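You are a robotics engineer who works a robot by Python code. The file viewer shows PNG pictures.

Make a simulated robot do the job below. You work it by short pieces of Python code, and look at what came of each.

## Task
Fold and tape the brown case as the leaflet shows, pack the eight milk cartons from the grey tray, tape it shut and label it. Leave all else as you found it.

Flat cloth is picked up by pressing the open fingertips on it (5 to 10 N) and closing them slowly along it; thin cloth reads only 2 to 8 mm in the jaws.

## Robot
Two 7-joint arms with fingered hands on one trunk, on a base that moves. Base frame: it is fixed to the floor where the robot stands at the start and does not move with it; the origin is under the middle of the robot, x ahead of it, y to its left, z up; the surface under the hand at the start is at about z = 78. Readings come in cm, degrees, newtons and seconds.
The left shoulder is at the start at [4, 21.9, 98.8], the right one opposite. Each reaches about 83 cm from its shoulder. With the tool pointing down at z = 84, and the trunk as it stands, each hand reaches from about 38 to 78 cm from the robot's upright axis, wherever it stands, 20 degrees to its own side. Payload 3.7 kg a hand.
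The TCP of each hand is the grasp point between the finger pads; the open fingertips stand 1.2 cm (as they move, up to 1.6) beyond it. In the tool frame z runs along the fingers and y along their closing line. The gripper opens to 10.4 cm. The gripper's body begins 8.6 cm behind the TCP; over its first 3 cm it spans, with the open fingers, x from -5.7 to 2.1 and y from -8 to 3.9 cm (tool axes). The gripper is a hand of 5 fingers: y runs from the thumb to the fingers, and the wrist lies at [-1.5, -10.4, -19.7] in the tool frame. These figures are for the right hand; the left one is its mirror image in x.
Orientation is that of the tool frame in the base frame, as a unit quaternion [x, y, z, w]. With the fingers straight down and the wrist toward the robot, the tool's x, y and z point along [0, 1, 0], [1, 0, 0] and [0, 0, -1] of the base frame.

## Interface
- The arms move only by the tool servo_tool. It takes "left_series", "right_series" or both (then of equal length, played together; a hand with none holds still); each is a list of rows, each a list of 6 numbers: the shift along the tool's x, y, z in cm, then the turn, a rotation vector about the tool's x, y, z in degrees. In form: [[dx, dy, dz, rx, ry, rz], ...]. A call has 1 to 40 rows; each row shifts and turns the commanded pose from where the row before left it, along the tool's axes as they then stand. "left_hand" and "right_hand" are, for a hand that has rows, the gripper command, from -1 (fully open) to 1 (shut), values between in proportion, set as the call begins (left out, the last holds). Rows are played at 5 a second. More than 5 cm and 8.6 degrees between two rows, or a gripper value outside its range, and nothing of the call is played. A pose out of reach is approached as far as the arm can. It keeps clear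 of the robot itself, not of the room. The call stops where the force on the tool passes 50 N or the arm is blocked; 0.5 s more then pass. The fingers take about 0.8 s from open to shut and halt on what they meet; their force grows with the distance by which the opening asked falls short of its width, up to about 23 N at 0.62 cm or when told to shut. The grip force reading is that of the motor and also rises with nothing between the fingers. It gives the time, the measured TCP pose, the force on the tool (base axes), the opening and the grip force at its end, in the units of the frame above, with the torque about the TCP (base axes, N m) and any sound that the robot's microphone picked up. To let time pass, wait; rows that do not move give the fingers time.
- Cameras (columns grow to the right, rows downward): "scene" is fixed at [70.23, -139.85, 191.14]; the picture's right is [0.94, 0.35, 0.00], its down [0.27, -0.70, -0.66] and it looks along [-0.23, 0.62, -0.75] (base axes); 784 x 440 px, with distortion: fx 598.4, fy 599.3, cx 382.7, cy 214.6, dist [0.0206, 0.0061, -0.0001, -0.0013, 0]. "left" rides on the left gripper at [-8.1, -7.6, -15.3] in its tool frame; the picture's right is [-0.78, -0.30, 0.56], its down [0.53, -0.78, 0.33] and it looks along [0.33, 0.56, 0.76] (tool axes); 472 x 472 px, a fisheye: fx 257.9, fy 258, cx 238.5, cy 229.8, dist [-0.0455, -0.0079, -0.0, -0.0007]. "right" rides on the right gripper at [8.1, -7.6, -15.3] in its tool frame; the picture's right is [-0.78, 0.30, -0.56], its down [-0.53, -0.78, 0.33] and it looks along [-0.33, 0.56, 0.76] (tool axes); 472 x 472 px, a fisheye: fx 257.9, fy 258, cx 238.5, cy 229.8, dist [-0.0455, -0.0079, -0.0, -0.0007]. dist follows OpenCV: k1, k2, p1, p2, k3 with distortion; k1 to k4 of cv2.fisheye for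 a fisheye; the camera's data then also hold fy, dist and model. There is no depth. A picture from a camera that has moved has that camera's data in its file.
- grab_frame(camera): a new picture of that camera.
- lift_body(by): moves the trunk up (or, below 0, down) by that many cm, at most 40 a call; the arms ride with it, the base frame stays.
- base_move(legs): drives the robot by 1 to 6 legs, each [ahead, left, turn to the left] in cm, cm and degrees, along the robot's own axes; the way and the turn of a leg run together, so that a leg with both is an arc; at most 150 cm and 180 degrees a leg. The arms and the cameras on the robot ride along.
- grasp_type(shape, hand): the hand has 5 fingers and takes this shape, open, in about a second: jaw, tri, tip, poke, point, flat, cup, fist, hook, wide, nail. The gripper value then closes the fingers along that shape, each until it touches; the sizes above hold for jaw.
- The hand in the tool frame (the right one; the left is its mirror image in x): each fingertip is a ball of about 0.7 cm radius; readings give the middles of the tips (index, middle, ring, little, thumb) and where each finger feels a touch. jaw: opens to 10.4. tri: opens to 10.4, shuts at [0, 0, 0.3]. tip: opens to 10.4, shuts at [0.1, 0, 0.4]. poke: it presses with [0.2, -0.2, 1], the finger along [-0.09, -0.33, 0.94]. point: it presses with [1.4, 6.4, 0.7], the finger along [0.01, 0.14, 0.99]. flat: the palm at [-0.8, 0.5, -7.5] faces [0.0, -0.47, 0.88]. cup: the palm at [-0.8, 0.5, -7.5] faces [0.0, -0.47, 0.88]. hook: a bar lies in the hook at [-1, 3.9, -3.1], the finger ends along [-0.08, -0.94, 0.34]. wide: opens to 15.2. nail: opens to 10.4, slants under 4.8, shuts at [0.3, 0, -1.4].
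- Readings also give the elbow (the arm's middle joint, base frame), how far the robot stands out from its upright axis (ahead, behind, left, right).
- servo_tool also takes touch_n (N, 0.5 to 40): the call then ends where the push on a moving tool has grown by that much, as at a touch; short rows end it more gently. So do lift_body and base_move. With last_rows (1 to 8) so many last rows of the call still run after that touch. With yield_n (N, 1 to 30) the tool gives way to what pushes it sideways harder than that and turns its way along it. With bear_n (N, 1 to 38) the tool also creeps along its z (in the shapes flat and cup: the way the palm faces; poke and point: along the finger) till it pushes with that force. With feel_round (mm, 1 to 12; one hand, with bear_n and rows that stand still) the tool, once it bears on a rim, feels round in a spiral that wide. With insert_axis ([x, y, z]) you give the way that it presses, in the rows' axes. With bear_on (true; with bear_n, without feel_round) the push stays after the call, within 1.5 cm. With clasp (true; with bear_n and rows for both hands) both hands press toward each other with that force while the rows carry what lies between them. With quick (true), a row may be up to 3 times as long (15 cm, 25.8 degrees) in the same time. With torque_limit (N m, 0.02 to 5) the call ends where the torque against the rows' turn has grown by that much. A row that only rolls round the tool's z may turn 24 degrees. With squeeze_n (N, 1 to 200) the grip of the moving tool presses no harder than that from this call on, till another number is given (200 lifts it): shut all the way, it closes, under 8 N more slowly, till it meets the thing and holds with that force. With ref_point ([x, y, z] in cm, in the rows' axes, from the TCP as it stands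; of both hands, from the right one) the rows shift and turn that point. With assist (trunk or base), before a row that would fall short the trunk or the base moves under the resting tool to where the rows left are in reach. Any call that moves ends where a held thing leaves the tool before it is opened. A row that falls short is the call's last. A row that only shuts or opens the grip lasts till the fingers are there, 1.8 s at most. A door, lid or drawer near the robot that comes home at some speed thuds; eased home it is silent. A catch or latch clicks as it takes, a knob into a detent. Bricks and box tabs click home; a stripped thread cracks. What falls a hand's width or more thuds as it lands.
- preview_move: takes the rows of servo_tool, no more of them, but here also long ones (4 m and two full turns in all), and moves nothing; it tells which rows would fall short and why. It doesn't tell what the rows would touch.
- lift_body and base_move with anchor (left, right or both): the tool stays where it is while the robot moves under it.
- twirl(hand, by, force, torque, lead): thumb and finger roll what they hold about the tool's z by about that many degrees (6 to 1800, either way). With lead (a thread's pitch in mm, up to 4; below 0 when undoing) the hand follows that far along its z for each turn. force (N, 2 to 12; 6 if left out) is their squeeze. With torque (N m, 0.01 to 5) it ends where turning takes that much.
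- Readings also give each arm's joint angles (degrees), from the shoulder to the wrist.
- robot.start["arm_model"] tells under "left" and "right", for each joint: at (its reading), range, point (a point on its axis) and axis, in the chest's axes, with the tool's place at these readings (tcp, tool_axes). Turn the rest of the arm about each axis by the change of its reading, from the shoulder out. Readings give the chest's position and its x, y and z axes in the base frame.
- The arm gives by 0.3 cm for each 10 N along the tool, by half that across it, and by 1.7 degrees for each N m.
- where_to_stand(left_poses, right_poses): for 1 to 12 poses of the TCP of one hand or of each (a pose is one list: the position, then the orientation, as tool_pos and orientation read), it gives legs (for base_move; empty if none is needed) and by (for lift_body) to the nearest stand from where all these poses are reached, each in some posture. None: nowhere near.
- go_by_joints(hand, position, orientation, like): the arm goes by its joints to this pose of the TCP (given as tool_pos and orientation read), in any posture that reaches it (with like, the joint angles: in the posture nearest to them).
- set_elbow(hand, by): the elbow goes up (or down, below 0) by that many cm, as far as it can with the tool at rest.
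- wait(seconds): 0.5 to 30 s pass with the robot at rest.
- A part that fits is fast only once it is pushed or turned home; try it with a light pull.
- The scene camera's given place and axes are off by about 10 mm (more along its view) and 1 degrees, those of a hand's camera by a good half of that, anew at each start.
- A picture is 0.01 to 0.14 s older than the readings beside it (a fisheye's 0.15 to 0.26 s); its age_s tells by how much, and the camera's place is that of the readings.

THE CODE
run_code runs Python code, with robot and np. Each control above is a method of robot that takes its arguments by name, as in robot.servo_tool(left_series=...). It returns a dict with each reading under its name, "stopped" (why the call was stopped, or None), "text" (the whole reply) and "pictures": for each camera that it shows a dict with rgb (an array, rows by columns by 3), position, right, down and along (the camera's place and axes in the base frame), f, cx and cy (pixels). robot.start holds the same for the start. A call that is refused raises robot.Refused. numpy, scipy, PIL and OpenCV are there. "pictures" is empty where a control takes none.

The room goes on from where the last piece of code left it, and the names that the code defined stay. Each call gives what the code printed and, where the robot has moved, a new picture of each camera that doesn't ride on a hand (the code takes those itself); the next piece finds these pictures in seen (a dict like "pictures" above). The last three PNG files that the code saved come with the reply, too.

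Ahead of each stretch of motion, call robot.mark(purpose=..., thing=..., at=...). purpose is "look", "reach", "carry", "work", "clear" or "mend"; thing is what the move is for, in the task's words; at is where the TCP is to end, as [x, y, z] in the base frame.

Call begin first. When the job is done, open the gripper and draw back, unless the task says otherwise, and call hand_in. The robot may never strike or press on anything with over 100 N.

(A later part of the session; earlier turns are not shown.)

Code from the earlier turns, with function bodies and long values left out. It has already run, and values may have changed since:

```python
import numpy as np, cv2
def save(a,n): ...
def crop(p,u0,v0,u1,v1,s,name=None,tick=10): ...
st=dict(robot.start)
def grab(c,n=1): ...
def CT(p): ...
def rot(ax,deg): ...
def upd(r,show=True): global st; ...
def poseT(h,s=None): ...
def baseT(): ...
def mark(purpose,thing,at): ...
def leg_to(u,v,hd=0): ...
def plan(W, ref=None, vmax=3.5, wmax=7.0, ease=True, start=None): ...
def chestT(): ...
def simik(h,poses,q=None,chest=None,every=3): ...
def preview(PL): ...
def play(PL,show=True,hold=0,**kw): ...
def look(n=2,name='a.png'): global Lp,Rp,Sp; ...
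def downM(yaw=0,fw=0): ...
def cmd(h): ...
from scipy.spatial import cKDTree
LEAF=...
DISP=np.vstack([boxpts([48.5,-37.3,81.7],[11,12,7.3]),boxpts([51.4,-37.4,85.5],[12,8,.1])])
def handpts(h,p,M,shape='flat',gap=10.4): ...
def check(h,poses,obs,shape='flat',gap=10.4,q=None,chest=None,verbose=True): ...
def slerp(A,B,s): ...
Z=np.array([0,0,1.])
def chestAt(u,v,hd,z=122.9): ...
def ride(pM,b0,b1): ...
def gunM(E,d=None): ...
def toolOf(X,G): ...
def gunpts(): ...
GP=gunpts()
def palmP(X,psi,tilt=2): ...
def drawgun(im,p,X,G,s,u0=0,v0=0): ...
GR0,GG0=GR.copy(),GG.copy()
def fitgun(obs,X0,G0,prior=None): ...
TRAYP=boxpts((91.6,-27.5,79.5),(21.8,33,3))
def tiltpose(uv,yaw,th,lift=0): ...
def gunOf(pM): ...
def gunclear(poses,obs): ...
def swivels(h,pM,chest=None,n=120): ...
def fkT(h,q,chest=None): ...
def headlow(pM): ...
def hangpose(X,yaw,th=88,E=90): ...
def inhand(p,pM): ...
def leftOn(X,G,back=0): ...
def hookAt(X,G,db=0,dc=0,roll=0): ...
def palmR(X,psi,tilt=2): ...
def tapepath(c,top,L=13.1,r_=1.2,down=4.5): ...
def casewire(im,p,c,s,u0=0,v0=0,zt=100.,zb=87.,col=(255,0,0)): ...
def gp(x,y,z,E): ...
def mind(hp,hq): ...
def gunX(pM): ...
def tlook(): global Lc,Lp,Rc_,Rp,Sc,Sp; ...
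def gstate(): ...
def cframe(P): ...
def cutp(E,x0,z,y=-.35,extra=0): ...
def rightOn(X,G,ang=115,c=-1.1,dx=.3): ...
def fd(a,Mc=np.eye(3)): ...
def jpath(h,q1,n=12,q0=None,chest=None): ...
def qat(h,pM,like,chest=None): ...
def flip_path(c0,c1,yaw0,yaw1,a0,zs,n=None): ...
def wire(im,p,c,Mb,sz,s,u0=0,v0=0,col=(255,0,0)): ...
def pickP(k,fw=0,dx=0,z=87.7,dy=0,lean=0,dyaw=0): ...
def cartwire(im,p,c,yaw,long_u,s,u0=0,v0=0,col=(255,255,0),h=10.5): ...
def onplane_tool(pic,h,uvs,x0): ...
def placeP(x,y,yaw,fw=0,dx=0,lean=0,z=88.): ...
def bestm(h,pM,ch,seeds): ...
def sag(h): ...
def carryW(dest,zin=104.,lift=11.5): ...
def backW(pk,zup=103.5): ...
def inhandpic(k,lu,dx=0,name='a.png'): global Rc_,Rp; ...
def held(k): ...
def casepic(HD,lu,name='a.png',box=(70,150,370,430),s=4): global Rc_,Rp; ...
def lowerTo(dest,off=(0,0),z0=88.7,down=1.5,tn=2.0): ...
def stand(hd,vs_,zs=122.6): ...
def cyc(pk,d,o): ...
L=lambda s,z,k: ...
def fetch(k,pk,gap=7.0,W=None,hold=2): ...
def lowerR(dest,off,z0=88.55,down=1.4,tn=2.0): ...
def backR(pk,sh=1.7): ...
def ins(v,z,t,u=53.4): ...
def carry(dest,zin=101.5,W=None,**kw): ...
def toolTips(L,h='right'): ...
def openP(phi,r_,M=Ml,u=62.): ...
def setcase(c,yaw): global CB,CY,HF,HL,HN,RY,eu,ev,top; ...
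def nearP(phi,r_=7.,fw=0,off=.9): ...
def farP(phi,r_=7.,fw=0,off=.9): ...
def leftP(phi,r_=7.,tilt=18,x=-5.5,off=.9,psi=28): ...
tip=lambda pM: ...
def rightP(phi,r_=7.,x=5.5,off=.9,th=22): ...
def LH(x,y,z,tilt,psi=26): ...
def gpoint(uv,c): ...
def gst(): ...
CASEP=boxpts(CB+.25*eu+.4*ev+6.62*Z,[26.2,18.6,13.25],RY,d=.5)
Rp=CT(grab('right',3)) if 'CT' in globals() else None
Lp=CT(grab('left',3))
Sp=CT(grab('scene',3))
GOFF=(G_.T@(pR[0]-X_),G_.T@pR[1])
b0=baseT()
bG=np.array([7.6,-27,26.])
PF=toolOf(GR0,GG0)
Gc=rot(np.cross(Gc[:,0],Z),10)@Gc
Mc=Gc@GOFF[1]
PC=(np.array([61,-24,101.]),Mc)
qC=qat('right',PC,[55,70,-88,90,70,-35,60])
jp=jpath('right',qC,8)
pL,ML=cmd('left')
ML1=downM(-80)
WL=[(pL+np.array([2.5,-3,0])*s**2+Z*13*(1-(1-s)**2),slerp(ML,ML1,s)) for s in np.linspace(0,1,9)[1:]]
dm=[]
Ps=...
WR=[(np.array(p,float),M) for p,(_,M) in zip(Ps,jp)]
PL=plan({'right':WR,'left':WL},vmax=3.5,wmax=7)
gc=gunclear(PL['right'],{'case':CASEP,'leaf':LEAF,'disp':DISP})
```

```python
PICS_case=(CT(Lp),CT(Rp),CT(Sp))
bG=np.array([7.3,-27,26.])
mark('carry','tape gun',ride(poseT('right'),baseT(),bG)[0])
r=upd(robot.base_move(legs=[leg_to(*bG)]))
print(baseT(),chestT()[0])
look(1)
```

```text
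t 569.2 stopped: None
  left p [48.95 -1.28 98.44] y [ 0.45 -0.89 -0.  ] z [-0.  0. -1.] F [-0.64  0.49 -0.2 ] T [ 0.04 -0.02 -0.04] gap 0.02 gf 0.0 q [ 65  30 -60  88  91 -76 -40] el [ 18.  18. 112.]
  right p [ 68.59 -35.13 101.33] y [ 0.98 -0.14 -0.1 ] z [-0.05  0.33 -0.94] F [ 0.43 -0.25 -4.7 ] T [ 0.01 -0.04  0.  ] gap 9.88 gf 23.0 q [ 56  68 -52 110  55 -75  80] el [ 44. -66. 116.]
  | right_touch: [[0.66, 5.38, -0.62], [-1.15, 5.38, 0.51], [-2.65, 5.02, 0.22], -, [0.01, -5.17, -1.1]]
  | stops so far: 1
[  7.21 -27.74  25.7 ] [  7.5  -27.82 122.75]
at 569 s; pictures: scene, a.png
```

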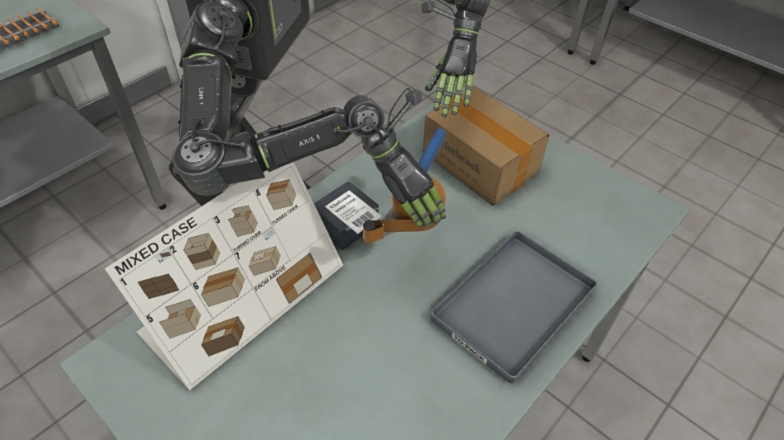

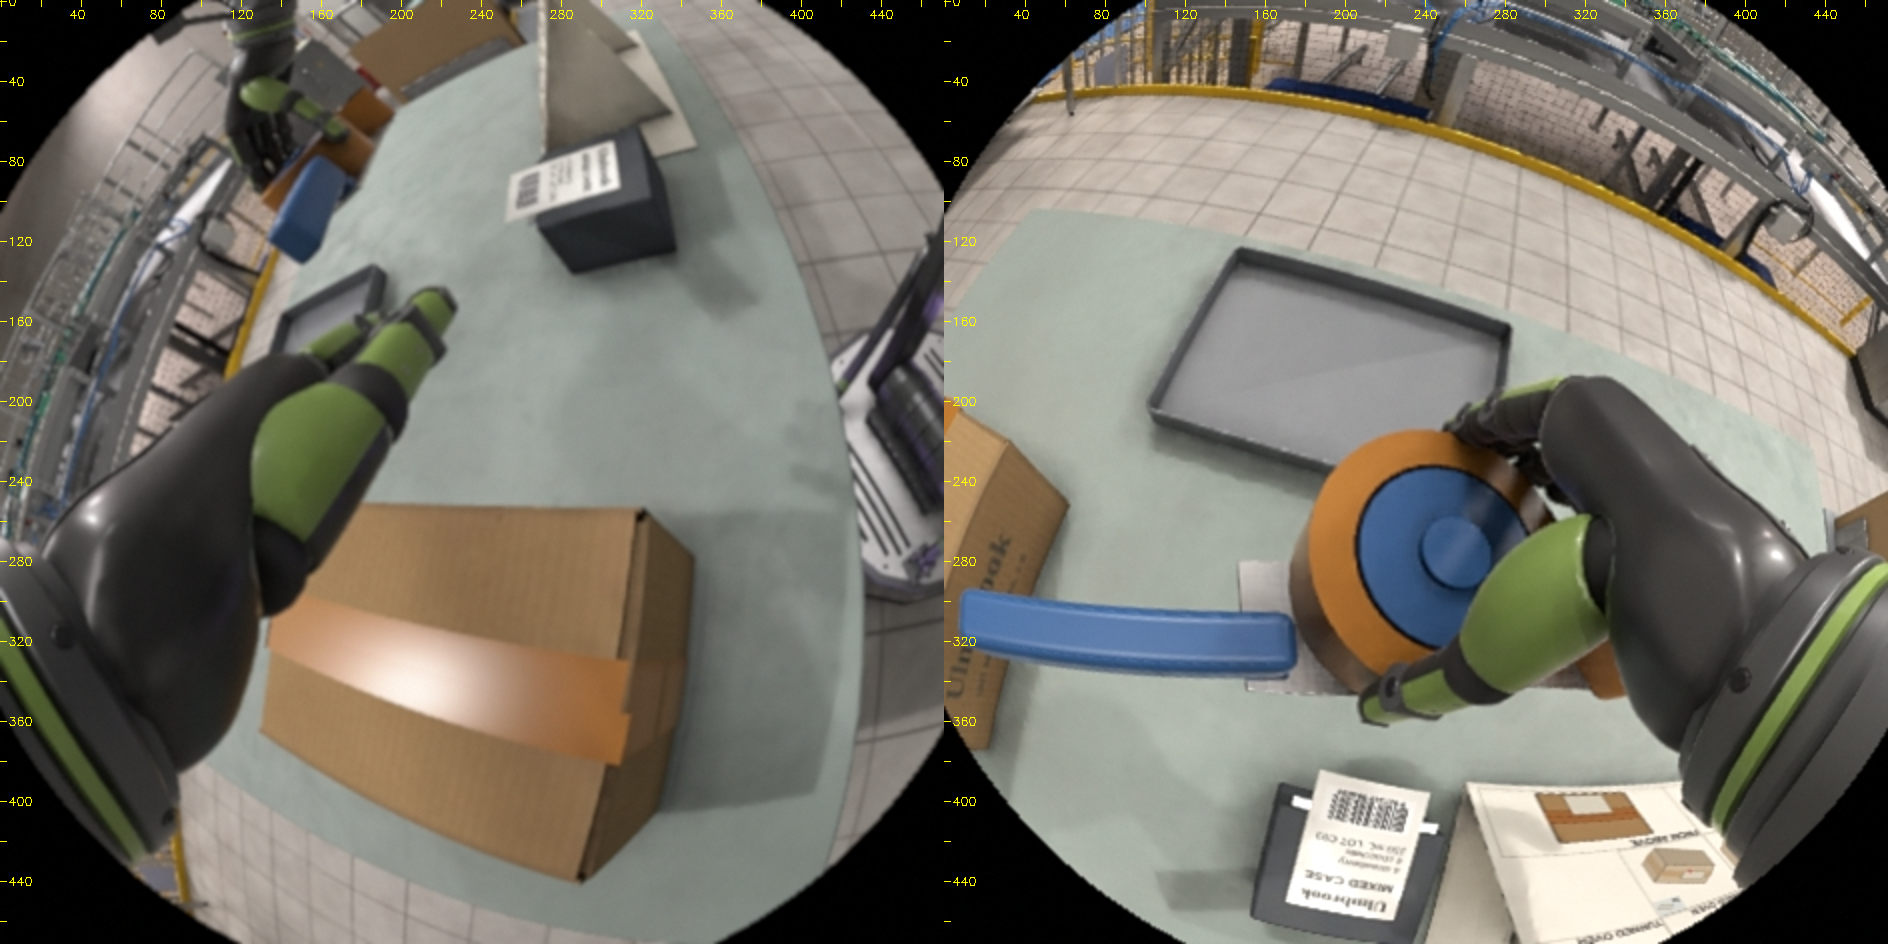

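```python
PICS_lab=(CT(grab('left',4)),CT(grab('right',6)),CT(grab('scene',3)))
Rp=PICS_lab[1]
pR=poseT('right'); X,G=gunOf(pR)
G_=G@rot([0,1,0],-2); X_=X+G@np.array([10.5,6,0])-G_@np.array([10.5,6,0])
GOFF=(G_.T@(pR[0]-X_),G_.T@pR[1])
im=cv2.resize(Rp['rgb'][200:400,0:360],None,fx=4,fy=4,interpolation=cv2.INTER_CUBIC)
drawgun(im,Rp,X_,G_,4,0,200); save(im,'b.png')
crop(Rp,140,372,400,472,7,'c.png')
PF=toolOf(GR0,GG0); print(PF)
p0,M0=cmd('right')
WR=[(np.array([75,-50,97.]),slerp(M0,PF[1],.55)),(PF[0]+[-.5,2.5,8.5],PF[1]),(PF[0]+[0,0,4.5],PF[1])]
PL=plan({'right':WR},vmax=4,wmax=7)
print(len(PL['right']),gunclear(PL['right'],{'leaf':LEAF,'disp':DISP,'tray':TRAYP}))
q=check('right',PL['right'],{'leaf':LEAF},'jaw',11)
simik('right',PL['right'])
check('right',[PF],{'leaf':LEAF},'jaw',11,q=q)
preview(PL)
```

```text
(array([ 80.76, -66.52,  81.98]), array([[ 0.27,  0.96,  0.01],
       [ 0.94, -0.27,  0.19],
       [ 0.19, -0.04, -0.98]]))
12 {'leaf': (16.7, 0), 'disp': (13.8, 0), 'tray': (7.5, 11)}
right n 12 ik err 0.0 margin 36 q [ 43  69 -54  48  83 -38  21] el [ 42. -68. 114.] {'arm-leaf': (3.8, 11)}
right 0 [ 56  69 -52 108  56 -73  78] err 0.0 el [ 43. -67. 117.] wr [ 60. -43. 120.]
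right 3 [ 51  77 -53  97  60 -61  67] err 0.0 el [ 41. -70. 118.] wr [ 63. -51. 118.]
right 6 [ 48  78 -54  82  66 -51  52] err 0.0 el [ 40. -70. 118.] wr [ 67. -59. 115.]
right 9 [ 45  73 -54  58  77 -42  31] err 0.0 el [ 41. -69. 116.] wr [ 70. -67. 109.]
right 11 [ 43  69 -54  48  83 -38  21] err 0.0 el [ 42. -68. 114.] wr [ 70. -69. 106.]
right n 1 ik err 0.0 margin 38 q [ 42  63 -53  40  86 -34  14] el [ 43. -65. 112.] {'hand-table': (2.4, 0), 'arm-leaf': (1.4, 0)}
every row is in reach
right fingertips at the last pose, as now bent (base frame): [[54.0, -95.8, 86.1], [52.8, -96.9, 85.5], [51.5, -98.0, 85.6], [50.2, -99.4, 87.1], [44.2, -89.0, 86.6]]
at 569 s; pictures: scene, b.png, c.png
```

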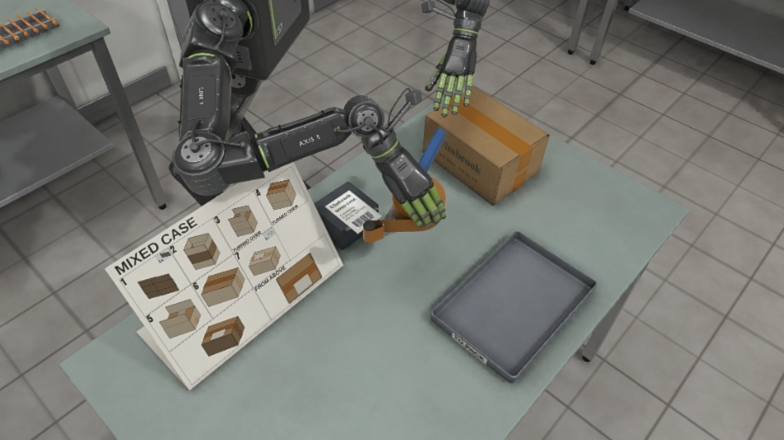

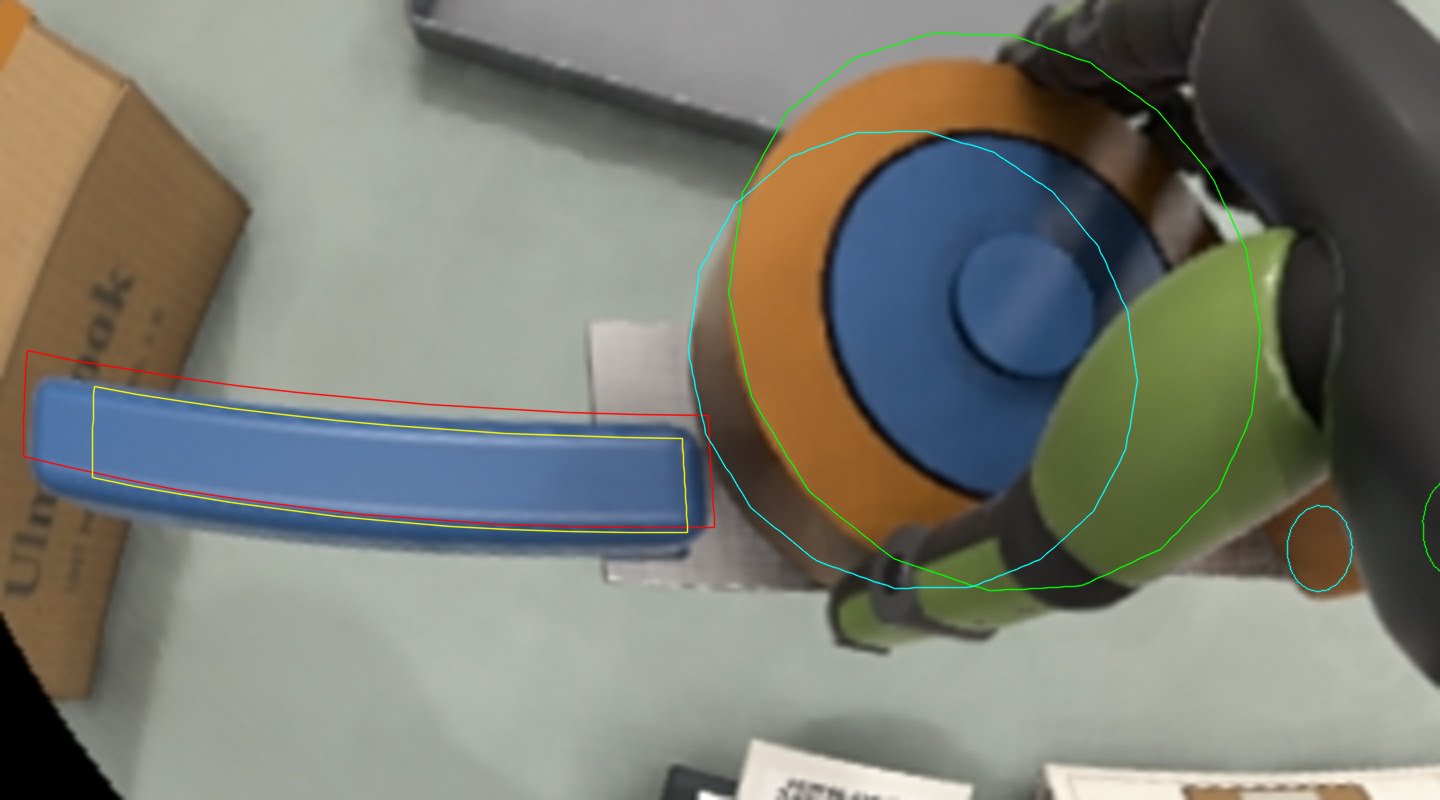

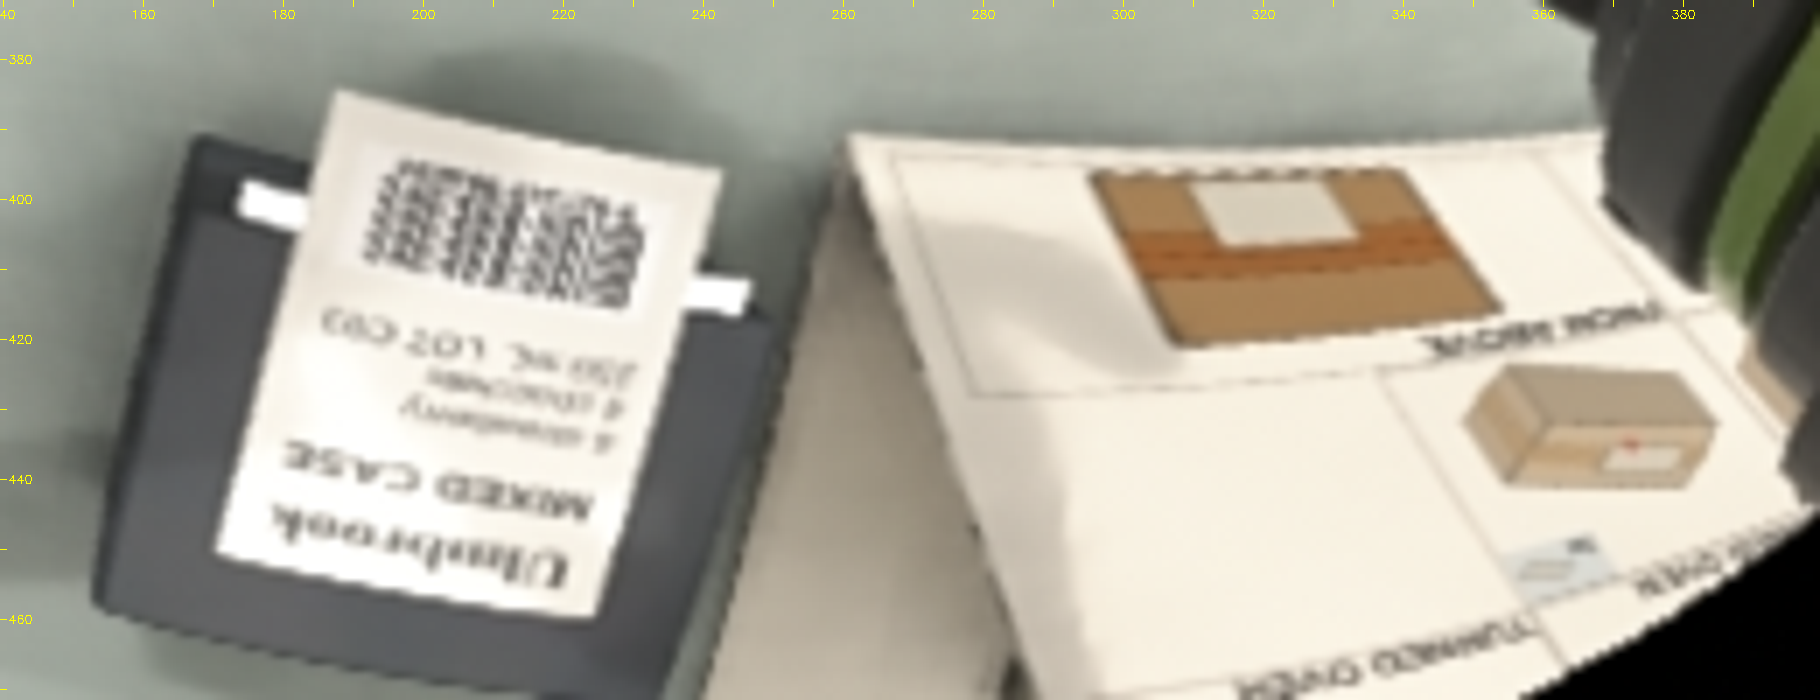

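```python
PF=toolOf(GR0+[-.6,0,0],GG0)
mark('carry','tape gun',PF[0])
r=upd(robot.set_elbow(hand='right',by=7))
p0,M0=cmd('right')
WR=[(np.array([75,-50,96.5]),slerp(M0,PF[1],.55)),(PF[0]+[-.5,2.5,7.5],PF[1]),(PF[0]+[0,0,3],PF[1])]
PL=plan({'right':WR},vmax=4,wmax=7)
q=check('right',PL['right'],{'leaf':LEAF},'jaw',11)
q=check('right',[PF],{'leaf':LEAF},'jaw',11,q=q)
if q[2]<-68 and not r['stopped']:
    r=play(PL); look(1)
```

```text
t 570.9 stopped: None
  left p [48.94 -1.23 98.46] y [ 0.45 -0.89 -0.  ] z [-0. -0. -1.] F [-0.53 -0.55 -0.9 ] T [-0.05 -0.03  0.03] gap 0.02 gf 0.1 q [ 64  30 -60  88  91 -75 -41] el [ 18.  18. 112.]
  right p [ 68.58 -34.89 101.54] y [ 0.98 -0.14 -0.1 ] z [-0.05  0.33 -0.94] F [ 0.45 -0.03 -3.6 ] T [-0.03 -0.02  0.02] gap 9.88 gf 23.0 q [ 87  71 -92 110  59 -63  87] el [ 44. -67. 123.]
  | right_touch: [[0.61, 5.35, -0.64], [-1.1, 5.43, 0.53], [-2.6, 5.05, 0.17], -, [-0.11, -5.12, -1.17]]
  | stops so far: 1
right n 12 ik err 0.0 margin 36 q [ 64  70 -96  47 105 -26  19] el [ 43. -67. 118.] {'hand-table': (5.4, 11)}
right n 1 ik err 0.0 margin 39 q [ 58  66 -93  41 113 -24  12] el [ 44. -65. 116.] {'hand-table': (2.4, 0), 'arm-leaf': (5.5, 0)}
t 574.4 stopped: None
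  left p [48.93 -1.2  98.53] y [ 0.45 -0.89 -0.  ] z [-0. -0. -1.] F [-0.32 -0.79 -0.8 ] T [-0.02  0.05  0.05] gap 0.02 gf 0.0 q [ 64  30 -60  88  91 -76 -41] el [ 18.  18. 112.]
  right p [ 80.02 -66.49  84.89] y [ 0.96 -0.26 -0.04] z [ 0.01  0.19 -0.98] F [-0.48 -1.18 -4.8 ] T [ 0.01 -0.03  0.01] gap 9.88 gf 22.9 q [ 62  71 -93  50 100 -26  23] el [ 43. -67. 118.]
  | right_touch: [[0.63, 5.34, -0.65], [-1.11, 5.33, 0.48], [-2.61, 5.04, 0.16], -, [0.11, -5.11, -1.07]]
  | right joints allow a turn about the tool's z of: [0.0, 0.0]
  | stops so far: 1
at 574 s; pictures: scene, a.png
```

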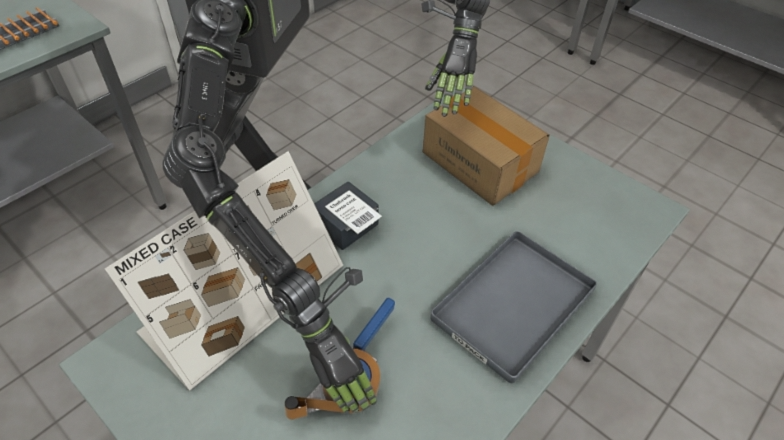

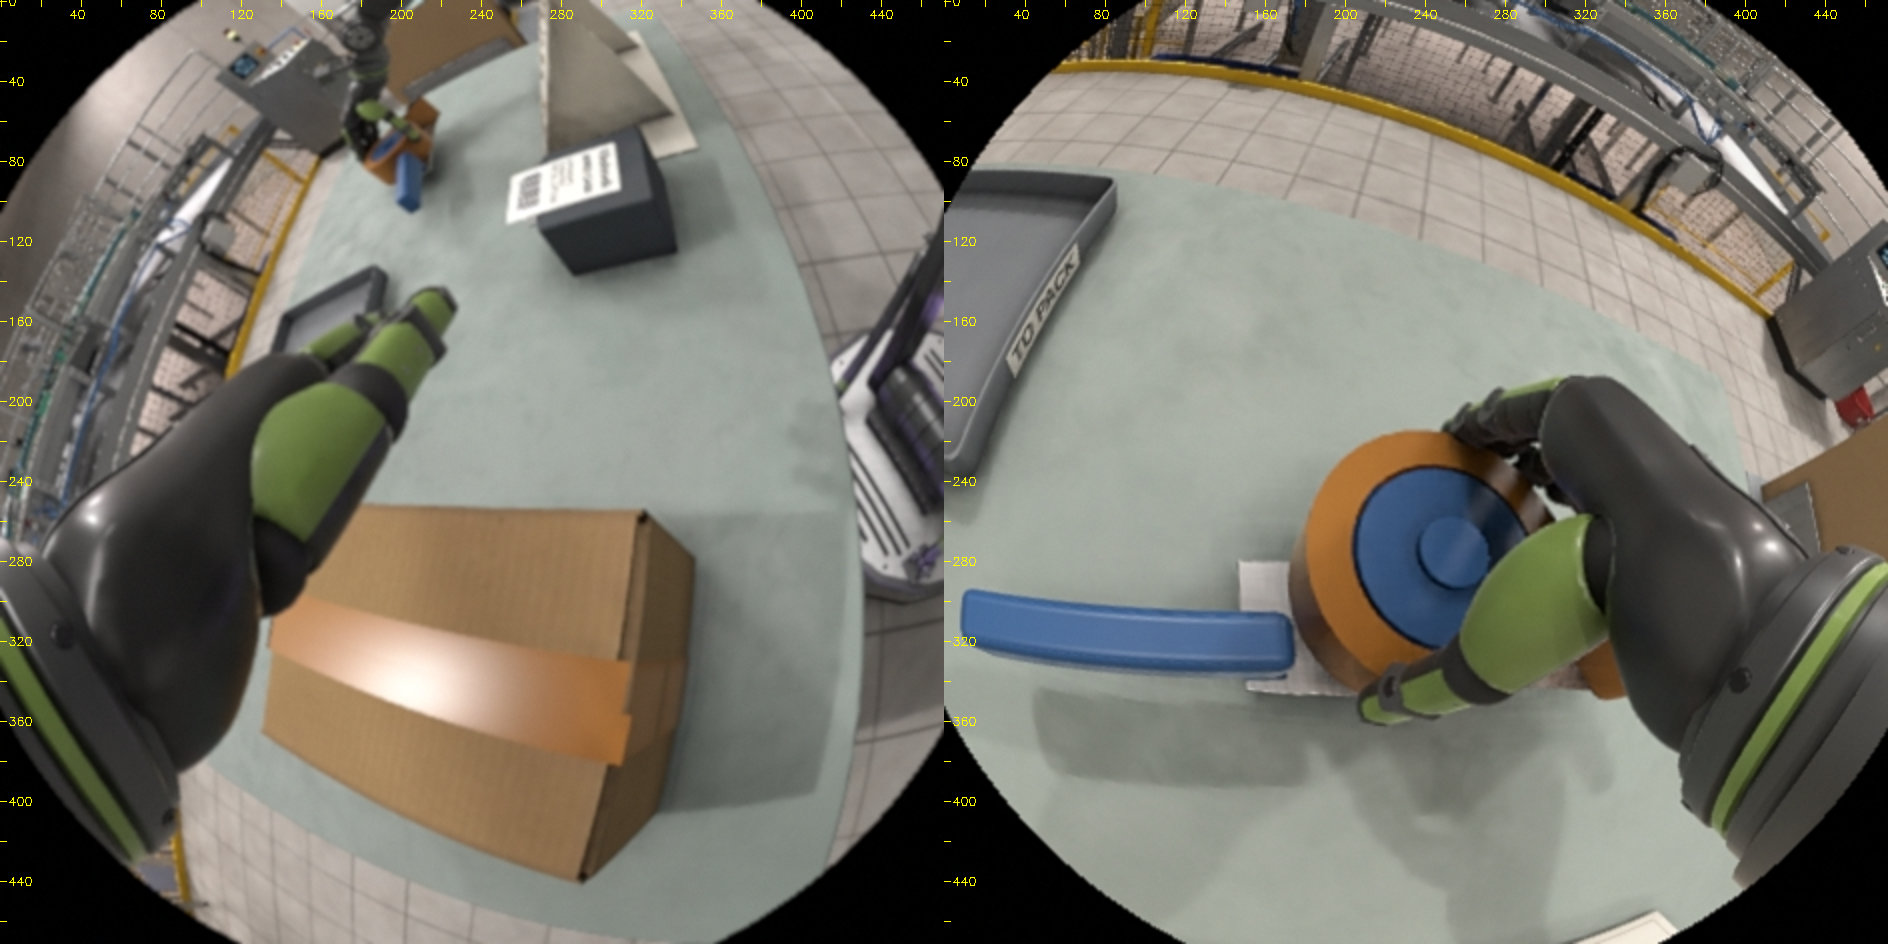

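```python
p0,M0=cmd('right')
mark('carry','tape gun',PF[0])
PL={'right':[(p0-Z*d,M0) for d in (.6,1.2,1.7,2.1,2.45,2.75,3.05,3.3,3.55)]}
r=play(PL,touch_n=5)
print(gunOf(poseT('right')))
look(1)
```

```text
t 576.5 stopped: stopped in row 7 (right hand): the force on the tool changed by as much as was asked; the commanded pose now lies on the row's line, as far along as the tool got
  left p [48.95 -1.2  98.53] y [ 0.45 -0.89 -0.  ] z [-0.  0. -1.] F [-0.62  0.18  0.3 ] T [ 0.02 -0.02 -0.04] gap 0.02 gf 0.1 q [ 64  30 -60  88  91 -76 -41] el [ 18.  18. 112.]
  right p [ 80.21 -66.37  82.72] y [ 0.96 -0.26 -0.04] z [ 0.01  0.19 -0.98] F [-0.35 -0.47 -3.9 ] T [-0.   -0.04 -0.04] gap 9.86 gf 23.1 q [ 58  68 -90  44 105 -25  17] el [ 43. -66. 116.]
  | right_touch: [[0.62, 5.42, -0.62], [-1.16, 5.4, 0.49], [-2.65, 4.93, 0.18], -, [0.05, -5.11, -1.09]]
  | right joints allow a turn about the tool's z of: [0.0, 0.0]
  | stops so far: 1
  | stopped in row 7 (right hand): the force on the tool changed by as much as was asked; the commanded pose now lies on the row's line, as far along as the tool got
(array([ 76.37, -78.2 ,  81.89]), array([[-0.17,  0.98, -0.  ],
       [ 0.98,  0.17, -0.  ],
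       [-0.  , -0.  , -1.  ]]))
at 576 s; pictures: scene, a.png
```

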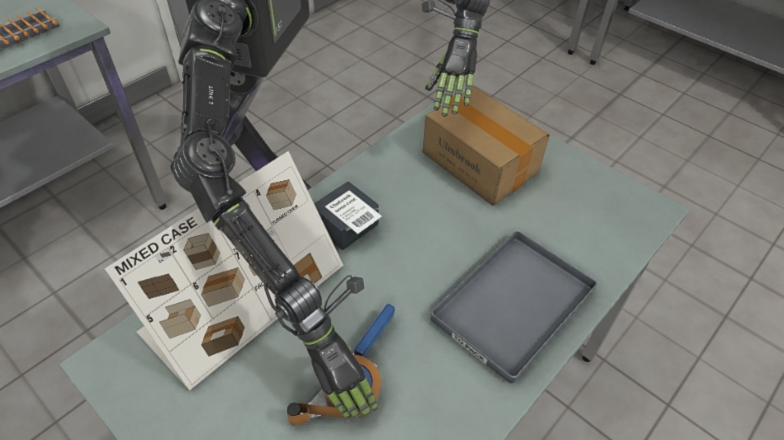

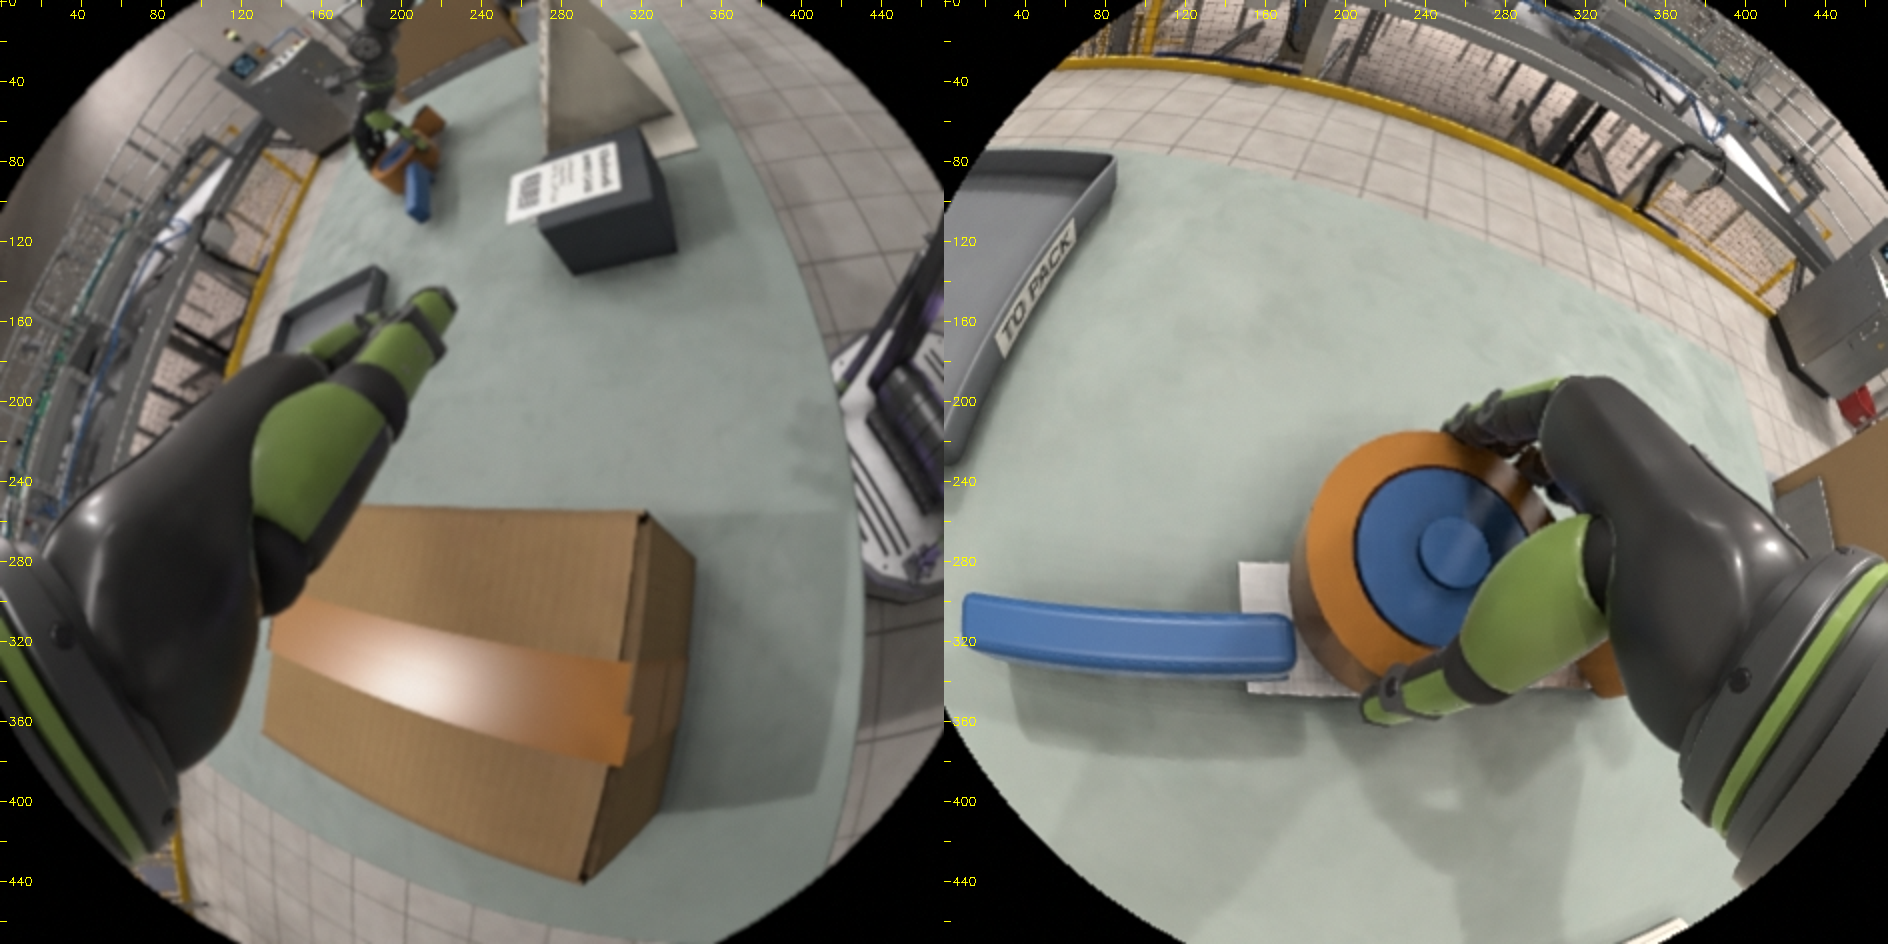

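```python
p0,M0=cmd('right'); print(p0)
PL={'right':[(p0-Z*d,M0) for d in (.2,.4,.55)]}
r=play(PL,hold=2)
look(1)
```

```text
[ 80.13 -66.5   82.66]
t 577.6 stopped: None
  left p [48.88 -1.18 98.53] y [ 0.45 -0.89 -0.  ] z [-0. -0. -1.] F [-0.01  0.54 -0.2 ] T [-0.01 -0.03  0.04] gap 0.02 gf 0.1 q [ 64  30 -60  88  91 -76 -41] el [ 18.  18. 112.]
  right p [ 80.19 -66.43  82.7 ] y [ 0.96 -0.27 -0.04] z [ 0.01  0.19 -0.98] F [-0.27  0.65  3.1 ] T [-0.02 -0.11  0.  ] gap 9.86 gf 23.0 q [ 57  68 -90  44 106 -24  17] el [ 44. -66. 116.]
  | left_mean force: [0.1, -0.2, -0.01]
  | right_mean force: [-0.07, 0.09, 2.77]
  | right_touch: [[0.6, 5.44, -0.59], [-1.14, 5.32, 0.49], [-2.57, 5.0, 0.22], -, [-0.01, -5.18, -1.02]]
  | right joints allow a turn about the tool's z of: [0.0, 0.0]
  | stops so far: 1
at 578 s; pictures: scene, a.png
```

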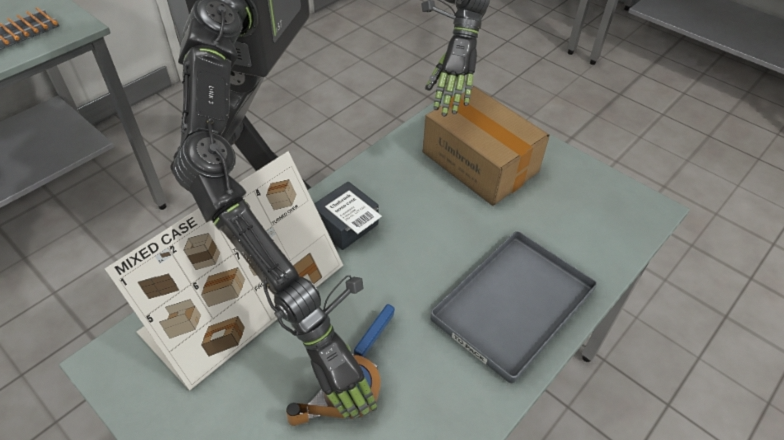

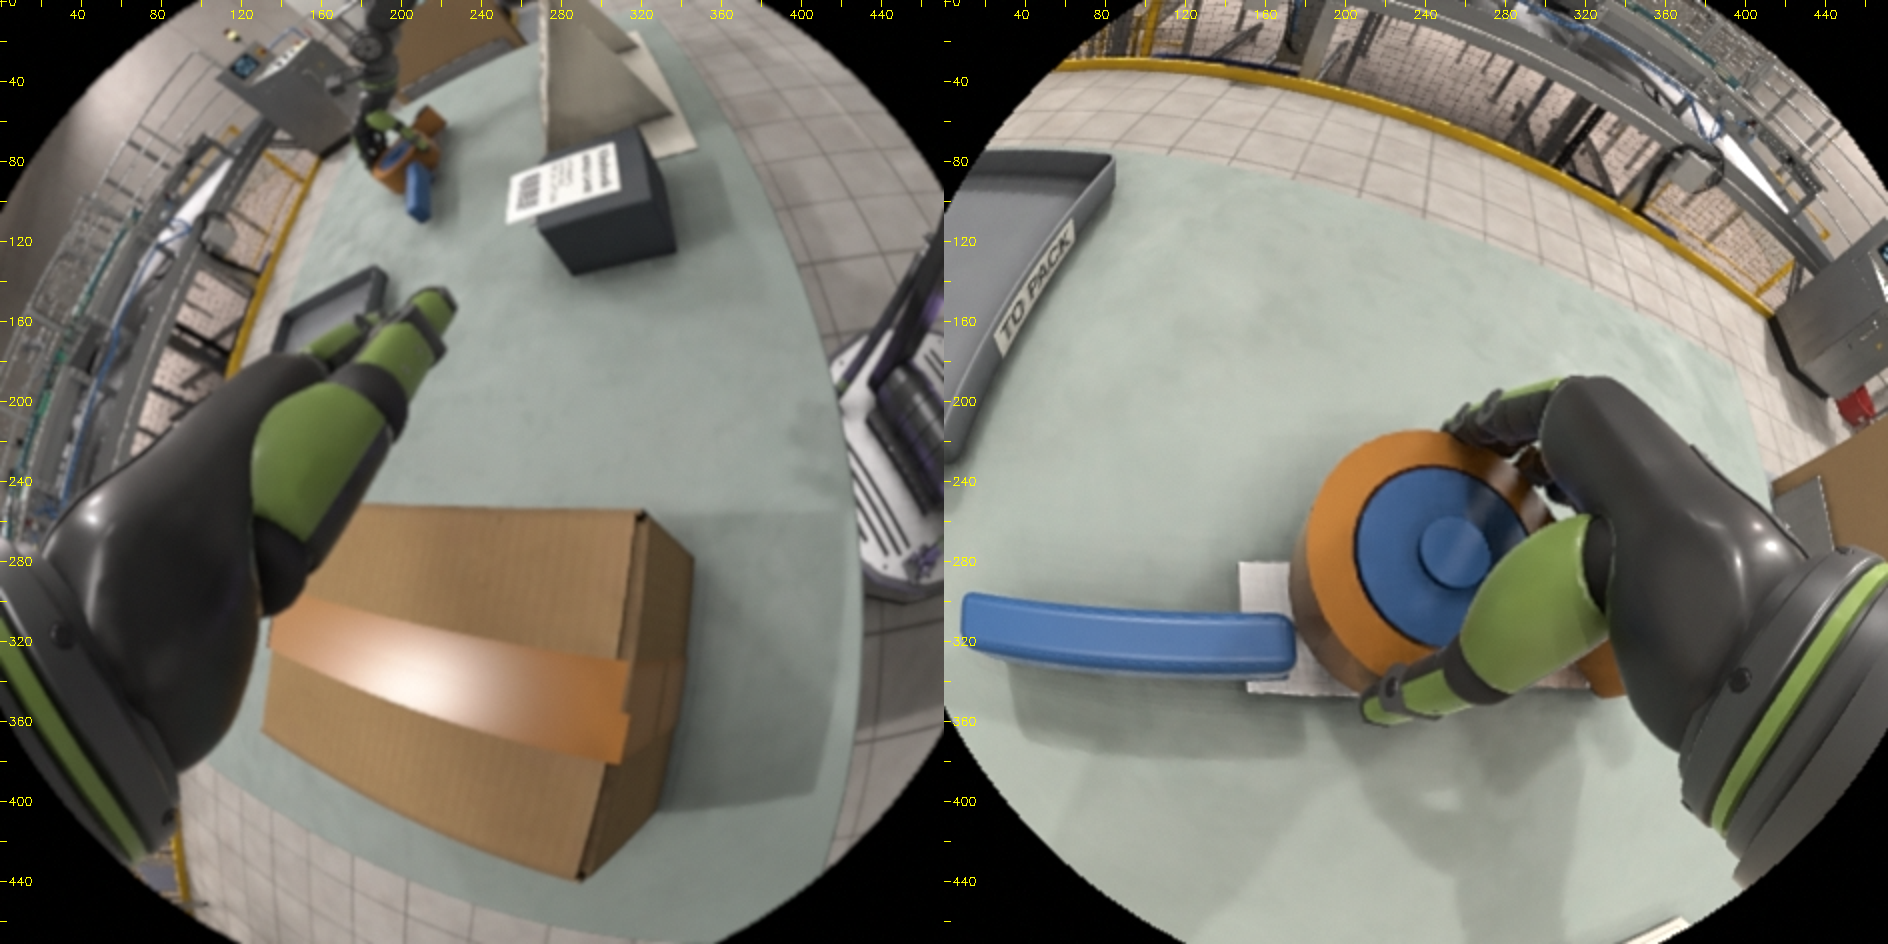

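```python
b0=baseT()
ML_=downM(-92)
for b in [(7.4,-19,-5),(7.4,-22,0),(7.4,-24,0),(7.4,-22,-5),(7.4,-25,3)]:
    ch=chestAt(*b); seeds=[st['left_joint angles'],[60,0,-70,50,90,-40,-60],[70,10,-90,50,90,-40,-60]]
    print(b,bestm('left',(np.array([55.9,-37.6,85.9]),ML_),ch,seeds),bestm('left',(np.array([62.6,-1.5,92.]),downM(-95.6)),ch,seeds))
p0,M0=cmd('right')
up=-M0[:,2]
PRr=(np.array([66,-46,114.]),downM(12,35))
WR=[(p0+up*6,M0),(p0+up*6+np.array([-3,3,9]),slerp(M0,PRr[1],.25)),PRr]
PL=plan({'right':WR},vmax=4.5,wmax=8)
print(len(PL['right']))
q=check('right',PL['right'],{'leaf':LEAF},'jaw',14)
bS=np.array([7.4,-22,-2.])
for s in np.linspace(0,1,5):
    b=b0+(bS-b0)*s; pM=ride(PRr,b0,b); print(b.round(1),pM[0].round(1)); check('right',[pM],{'leaf':LEAF},'jaw',14,q=q,chest=chestAt(*b))
```

```text
(7.4, -19, -5) (np.float64(21.220988671200978), array([ 69,  -2, -89,  53,  96, -49, -41])) (np.float64(44.235653114584906), array([ 73,  43, -81,  66, 115, -71, -76]))
(7.4, -22, 0) (np.float64(19.16208662393959), array([ 69,  -4, -89,  52,  97, -51, -46])) (np.float64(39.600376127160516), array([ 74,  36, -80,  57, 116, -75, -82]))
(7.4, -24, 0) (np.float64(23.103543653683555), array([ 69,   0, -89,  57,  97, -51, -45])) (np.float64(38.073345596851354), array([ 74,  37, -80,  55, 116, -77, -85]))
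(7.4, -22, -5) (np.float64(27.184030561005677), array([ 69,   4, -89,  60,  95, -48, -40])) (np.float64(42.17988041710173), array([ 72,  45, -80,  64, 117, -73, -80]))
(7.4, -25, 3) (np.float64(20.203783823294806), array([ 69,  -3, -88,  54,  98, -52, -49])) (np.float64(35.61675228118651), array([ 75,  32, -80,  49, 116, -79, -88]))
12
right n 12 ik err 0.0 margin 9 q [ 86 102 -85 135  25 -50  74] el [ 30. -76. 124.] {'hand-table': (4.4, 0)}
[  7.2 -27.7  25.8] [ 66. -46. 114.]
right n 1 ik err 0.0 margin 9 q [ 86 101 -84 135  27 -50  73] el [ 30. -76. 124.] {}
[  7.3 -26.3  18.8] [ 63.4 -51.5 114. ]
right n 1 ik err 0.0 margin 9 q [ 86 101 -84 135  27 -50  73] el [ 24. -77. 124.] {}
[  7.3 -24.9  11.9] [ 60.  -56.7 114. ]
right n 1 ik err 0.0 margin 9 q [ 86 101 -84 135  27 -50  73] el [ 18. -77. 124.] {}
[  7.4 -23.4   4.9] [ 55.8 -61.4 114. ]
right n 1 ik err 0.0 margin 9 q [ 86 101 -84 135  27 -50  73] el [ 12. -76. 124.] {}
[  7.4 -22.   -2. ] [ 50.9 -65.6 114. ]
right n 1 ik err 0.0 margin 9 q [ 86 101 -84 135  27 -50  73] el [  5. -75. 124.] {'hand-leaf': (5.6, 0)}
at 578 s; pictures: scene
```

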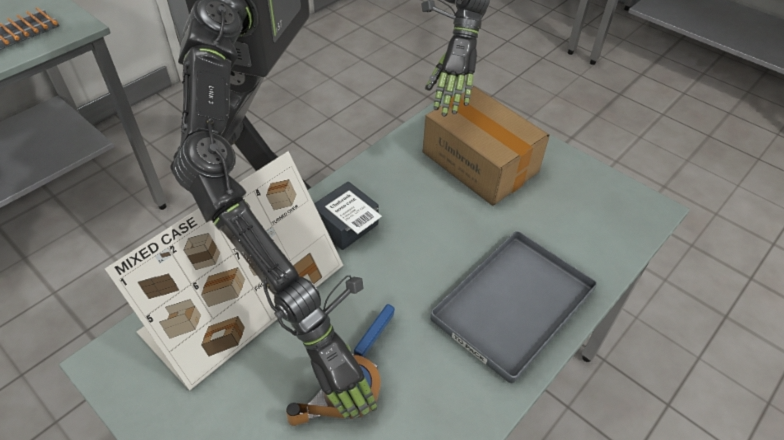

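```python
PRr=(np.array([75,-46,113.]),downM(12,30))
WR=[(p0+up*6,M0),(p0+up*6+np.array([-1.5,3,9]),slerp(M0,PRr[1],.25)),PRr]
PL=plan({'right':WR},vmax=4.5,wmax=8)
q=check('right',PL['right'],{'leaf':LEAF},'jaw',14)
bS=np.array([7.4,-22,-4.])
check('right',[ride(PRr,b0,bS)],{'leaf':LEAF},'jaw',14,q=q,chest=chestAt(*bS))
mark('clear','tape gun',PRr[0])
PL['right']=[(p0,M0)]*3+PL['right']
r=play(PL,right_hand=-.9)
look(1)
```

```text
right n 11 ik err 0.0 margin 30 q [ 85  89 -82 114  37 -45  62] el [ 37. -73. 124.] {'hand-table': (4.5, 0)}
right n 1 ik err 0.0 margin 31 q [ 85  88 -82 113  38 -46  60] el [ 11. -76. 123.] {}
t 583.8 stopped: None
  left p [48.87 -1.14 99.25] y [ 0.45 -0.89 -0.  ] z [-0. -0. -1.] F [-0.35 -0.47 -0.1 ] T [ 0.   -0.01 -0.04] gap 0.02 gf 0.0 q [ 65  30 -60  88  91 -76 -40] el [ 18.  18. 113.]
  right p [ 75.12 -46.06 112.96] y [0.85 0.18 0.5 ] z [ 0.49  0.11 -0.87] F [ 0.35 -0.83 -0.6 ] T [ 0.02 -0.02 -0.01] gap 14.56 gf 0.0 q [ 77  89 -74 114  37 -46  61] el [ 37. -73. 124.]
  | right joints allow a turn about the tool's z of: [130.0, -20.0]
  | stops so far: 1
at 584 s; pictures: scene, a.png
```

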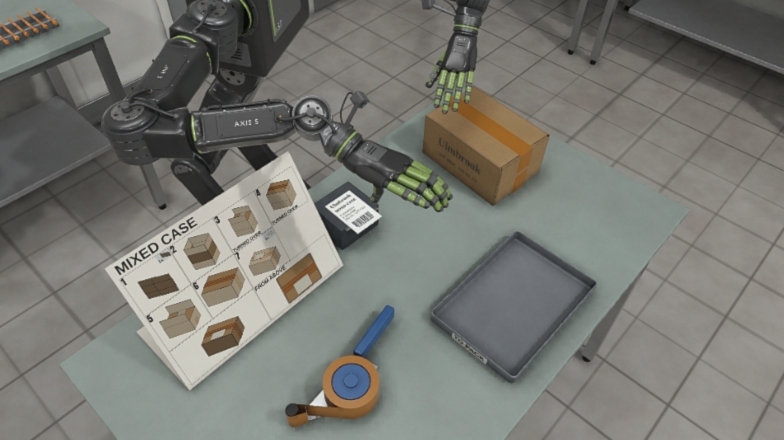

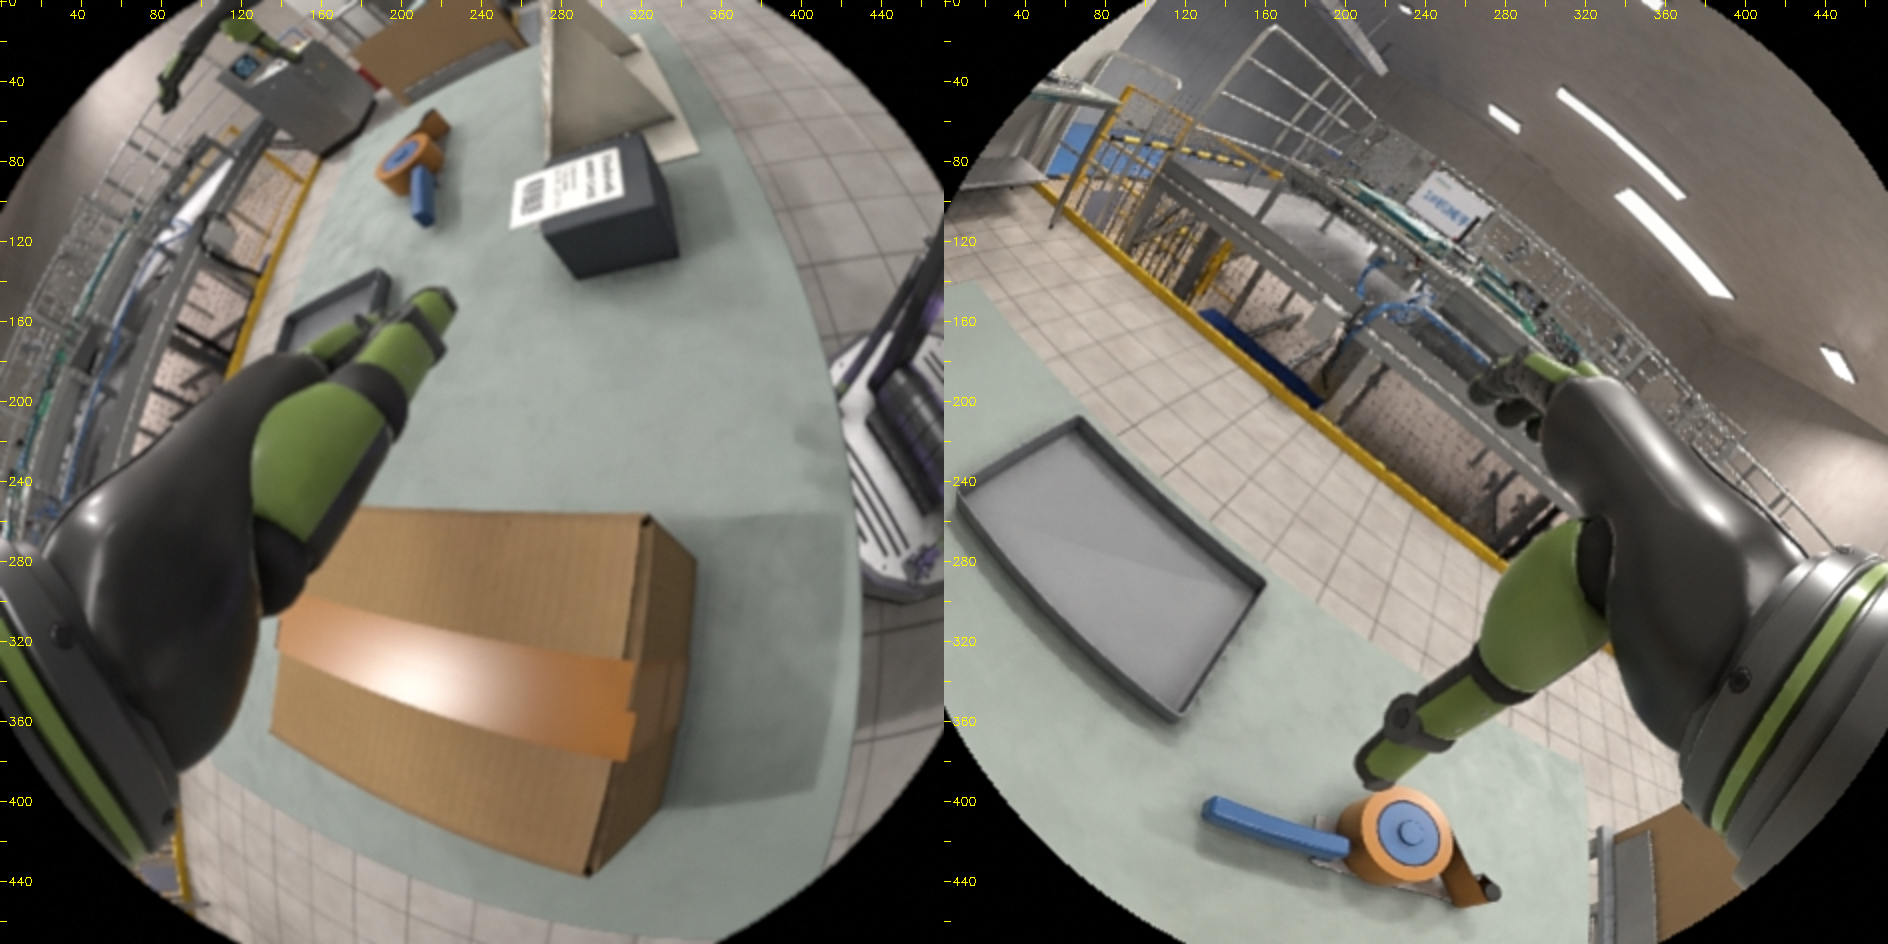

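```python
S0=robot.start['pictures']['scene']['rgb']
Sp=grab('scene',3)
save(np.hstack([crop(S0,240,170,440,440,4),crop(Sp,240,170,440,440,4)]),'a.png')
La,Ra,Sa=PICS_lab
save(np.hstack([crop(La,240,55,345,145,9),crop(Sa,305,175,395,265,9)]),'b.png')
crop(Ra,145,375,260,472,12,'c.png',tick=5)
```

```text
at 584 s; pictures: a.png, b.png, c.png
```

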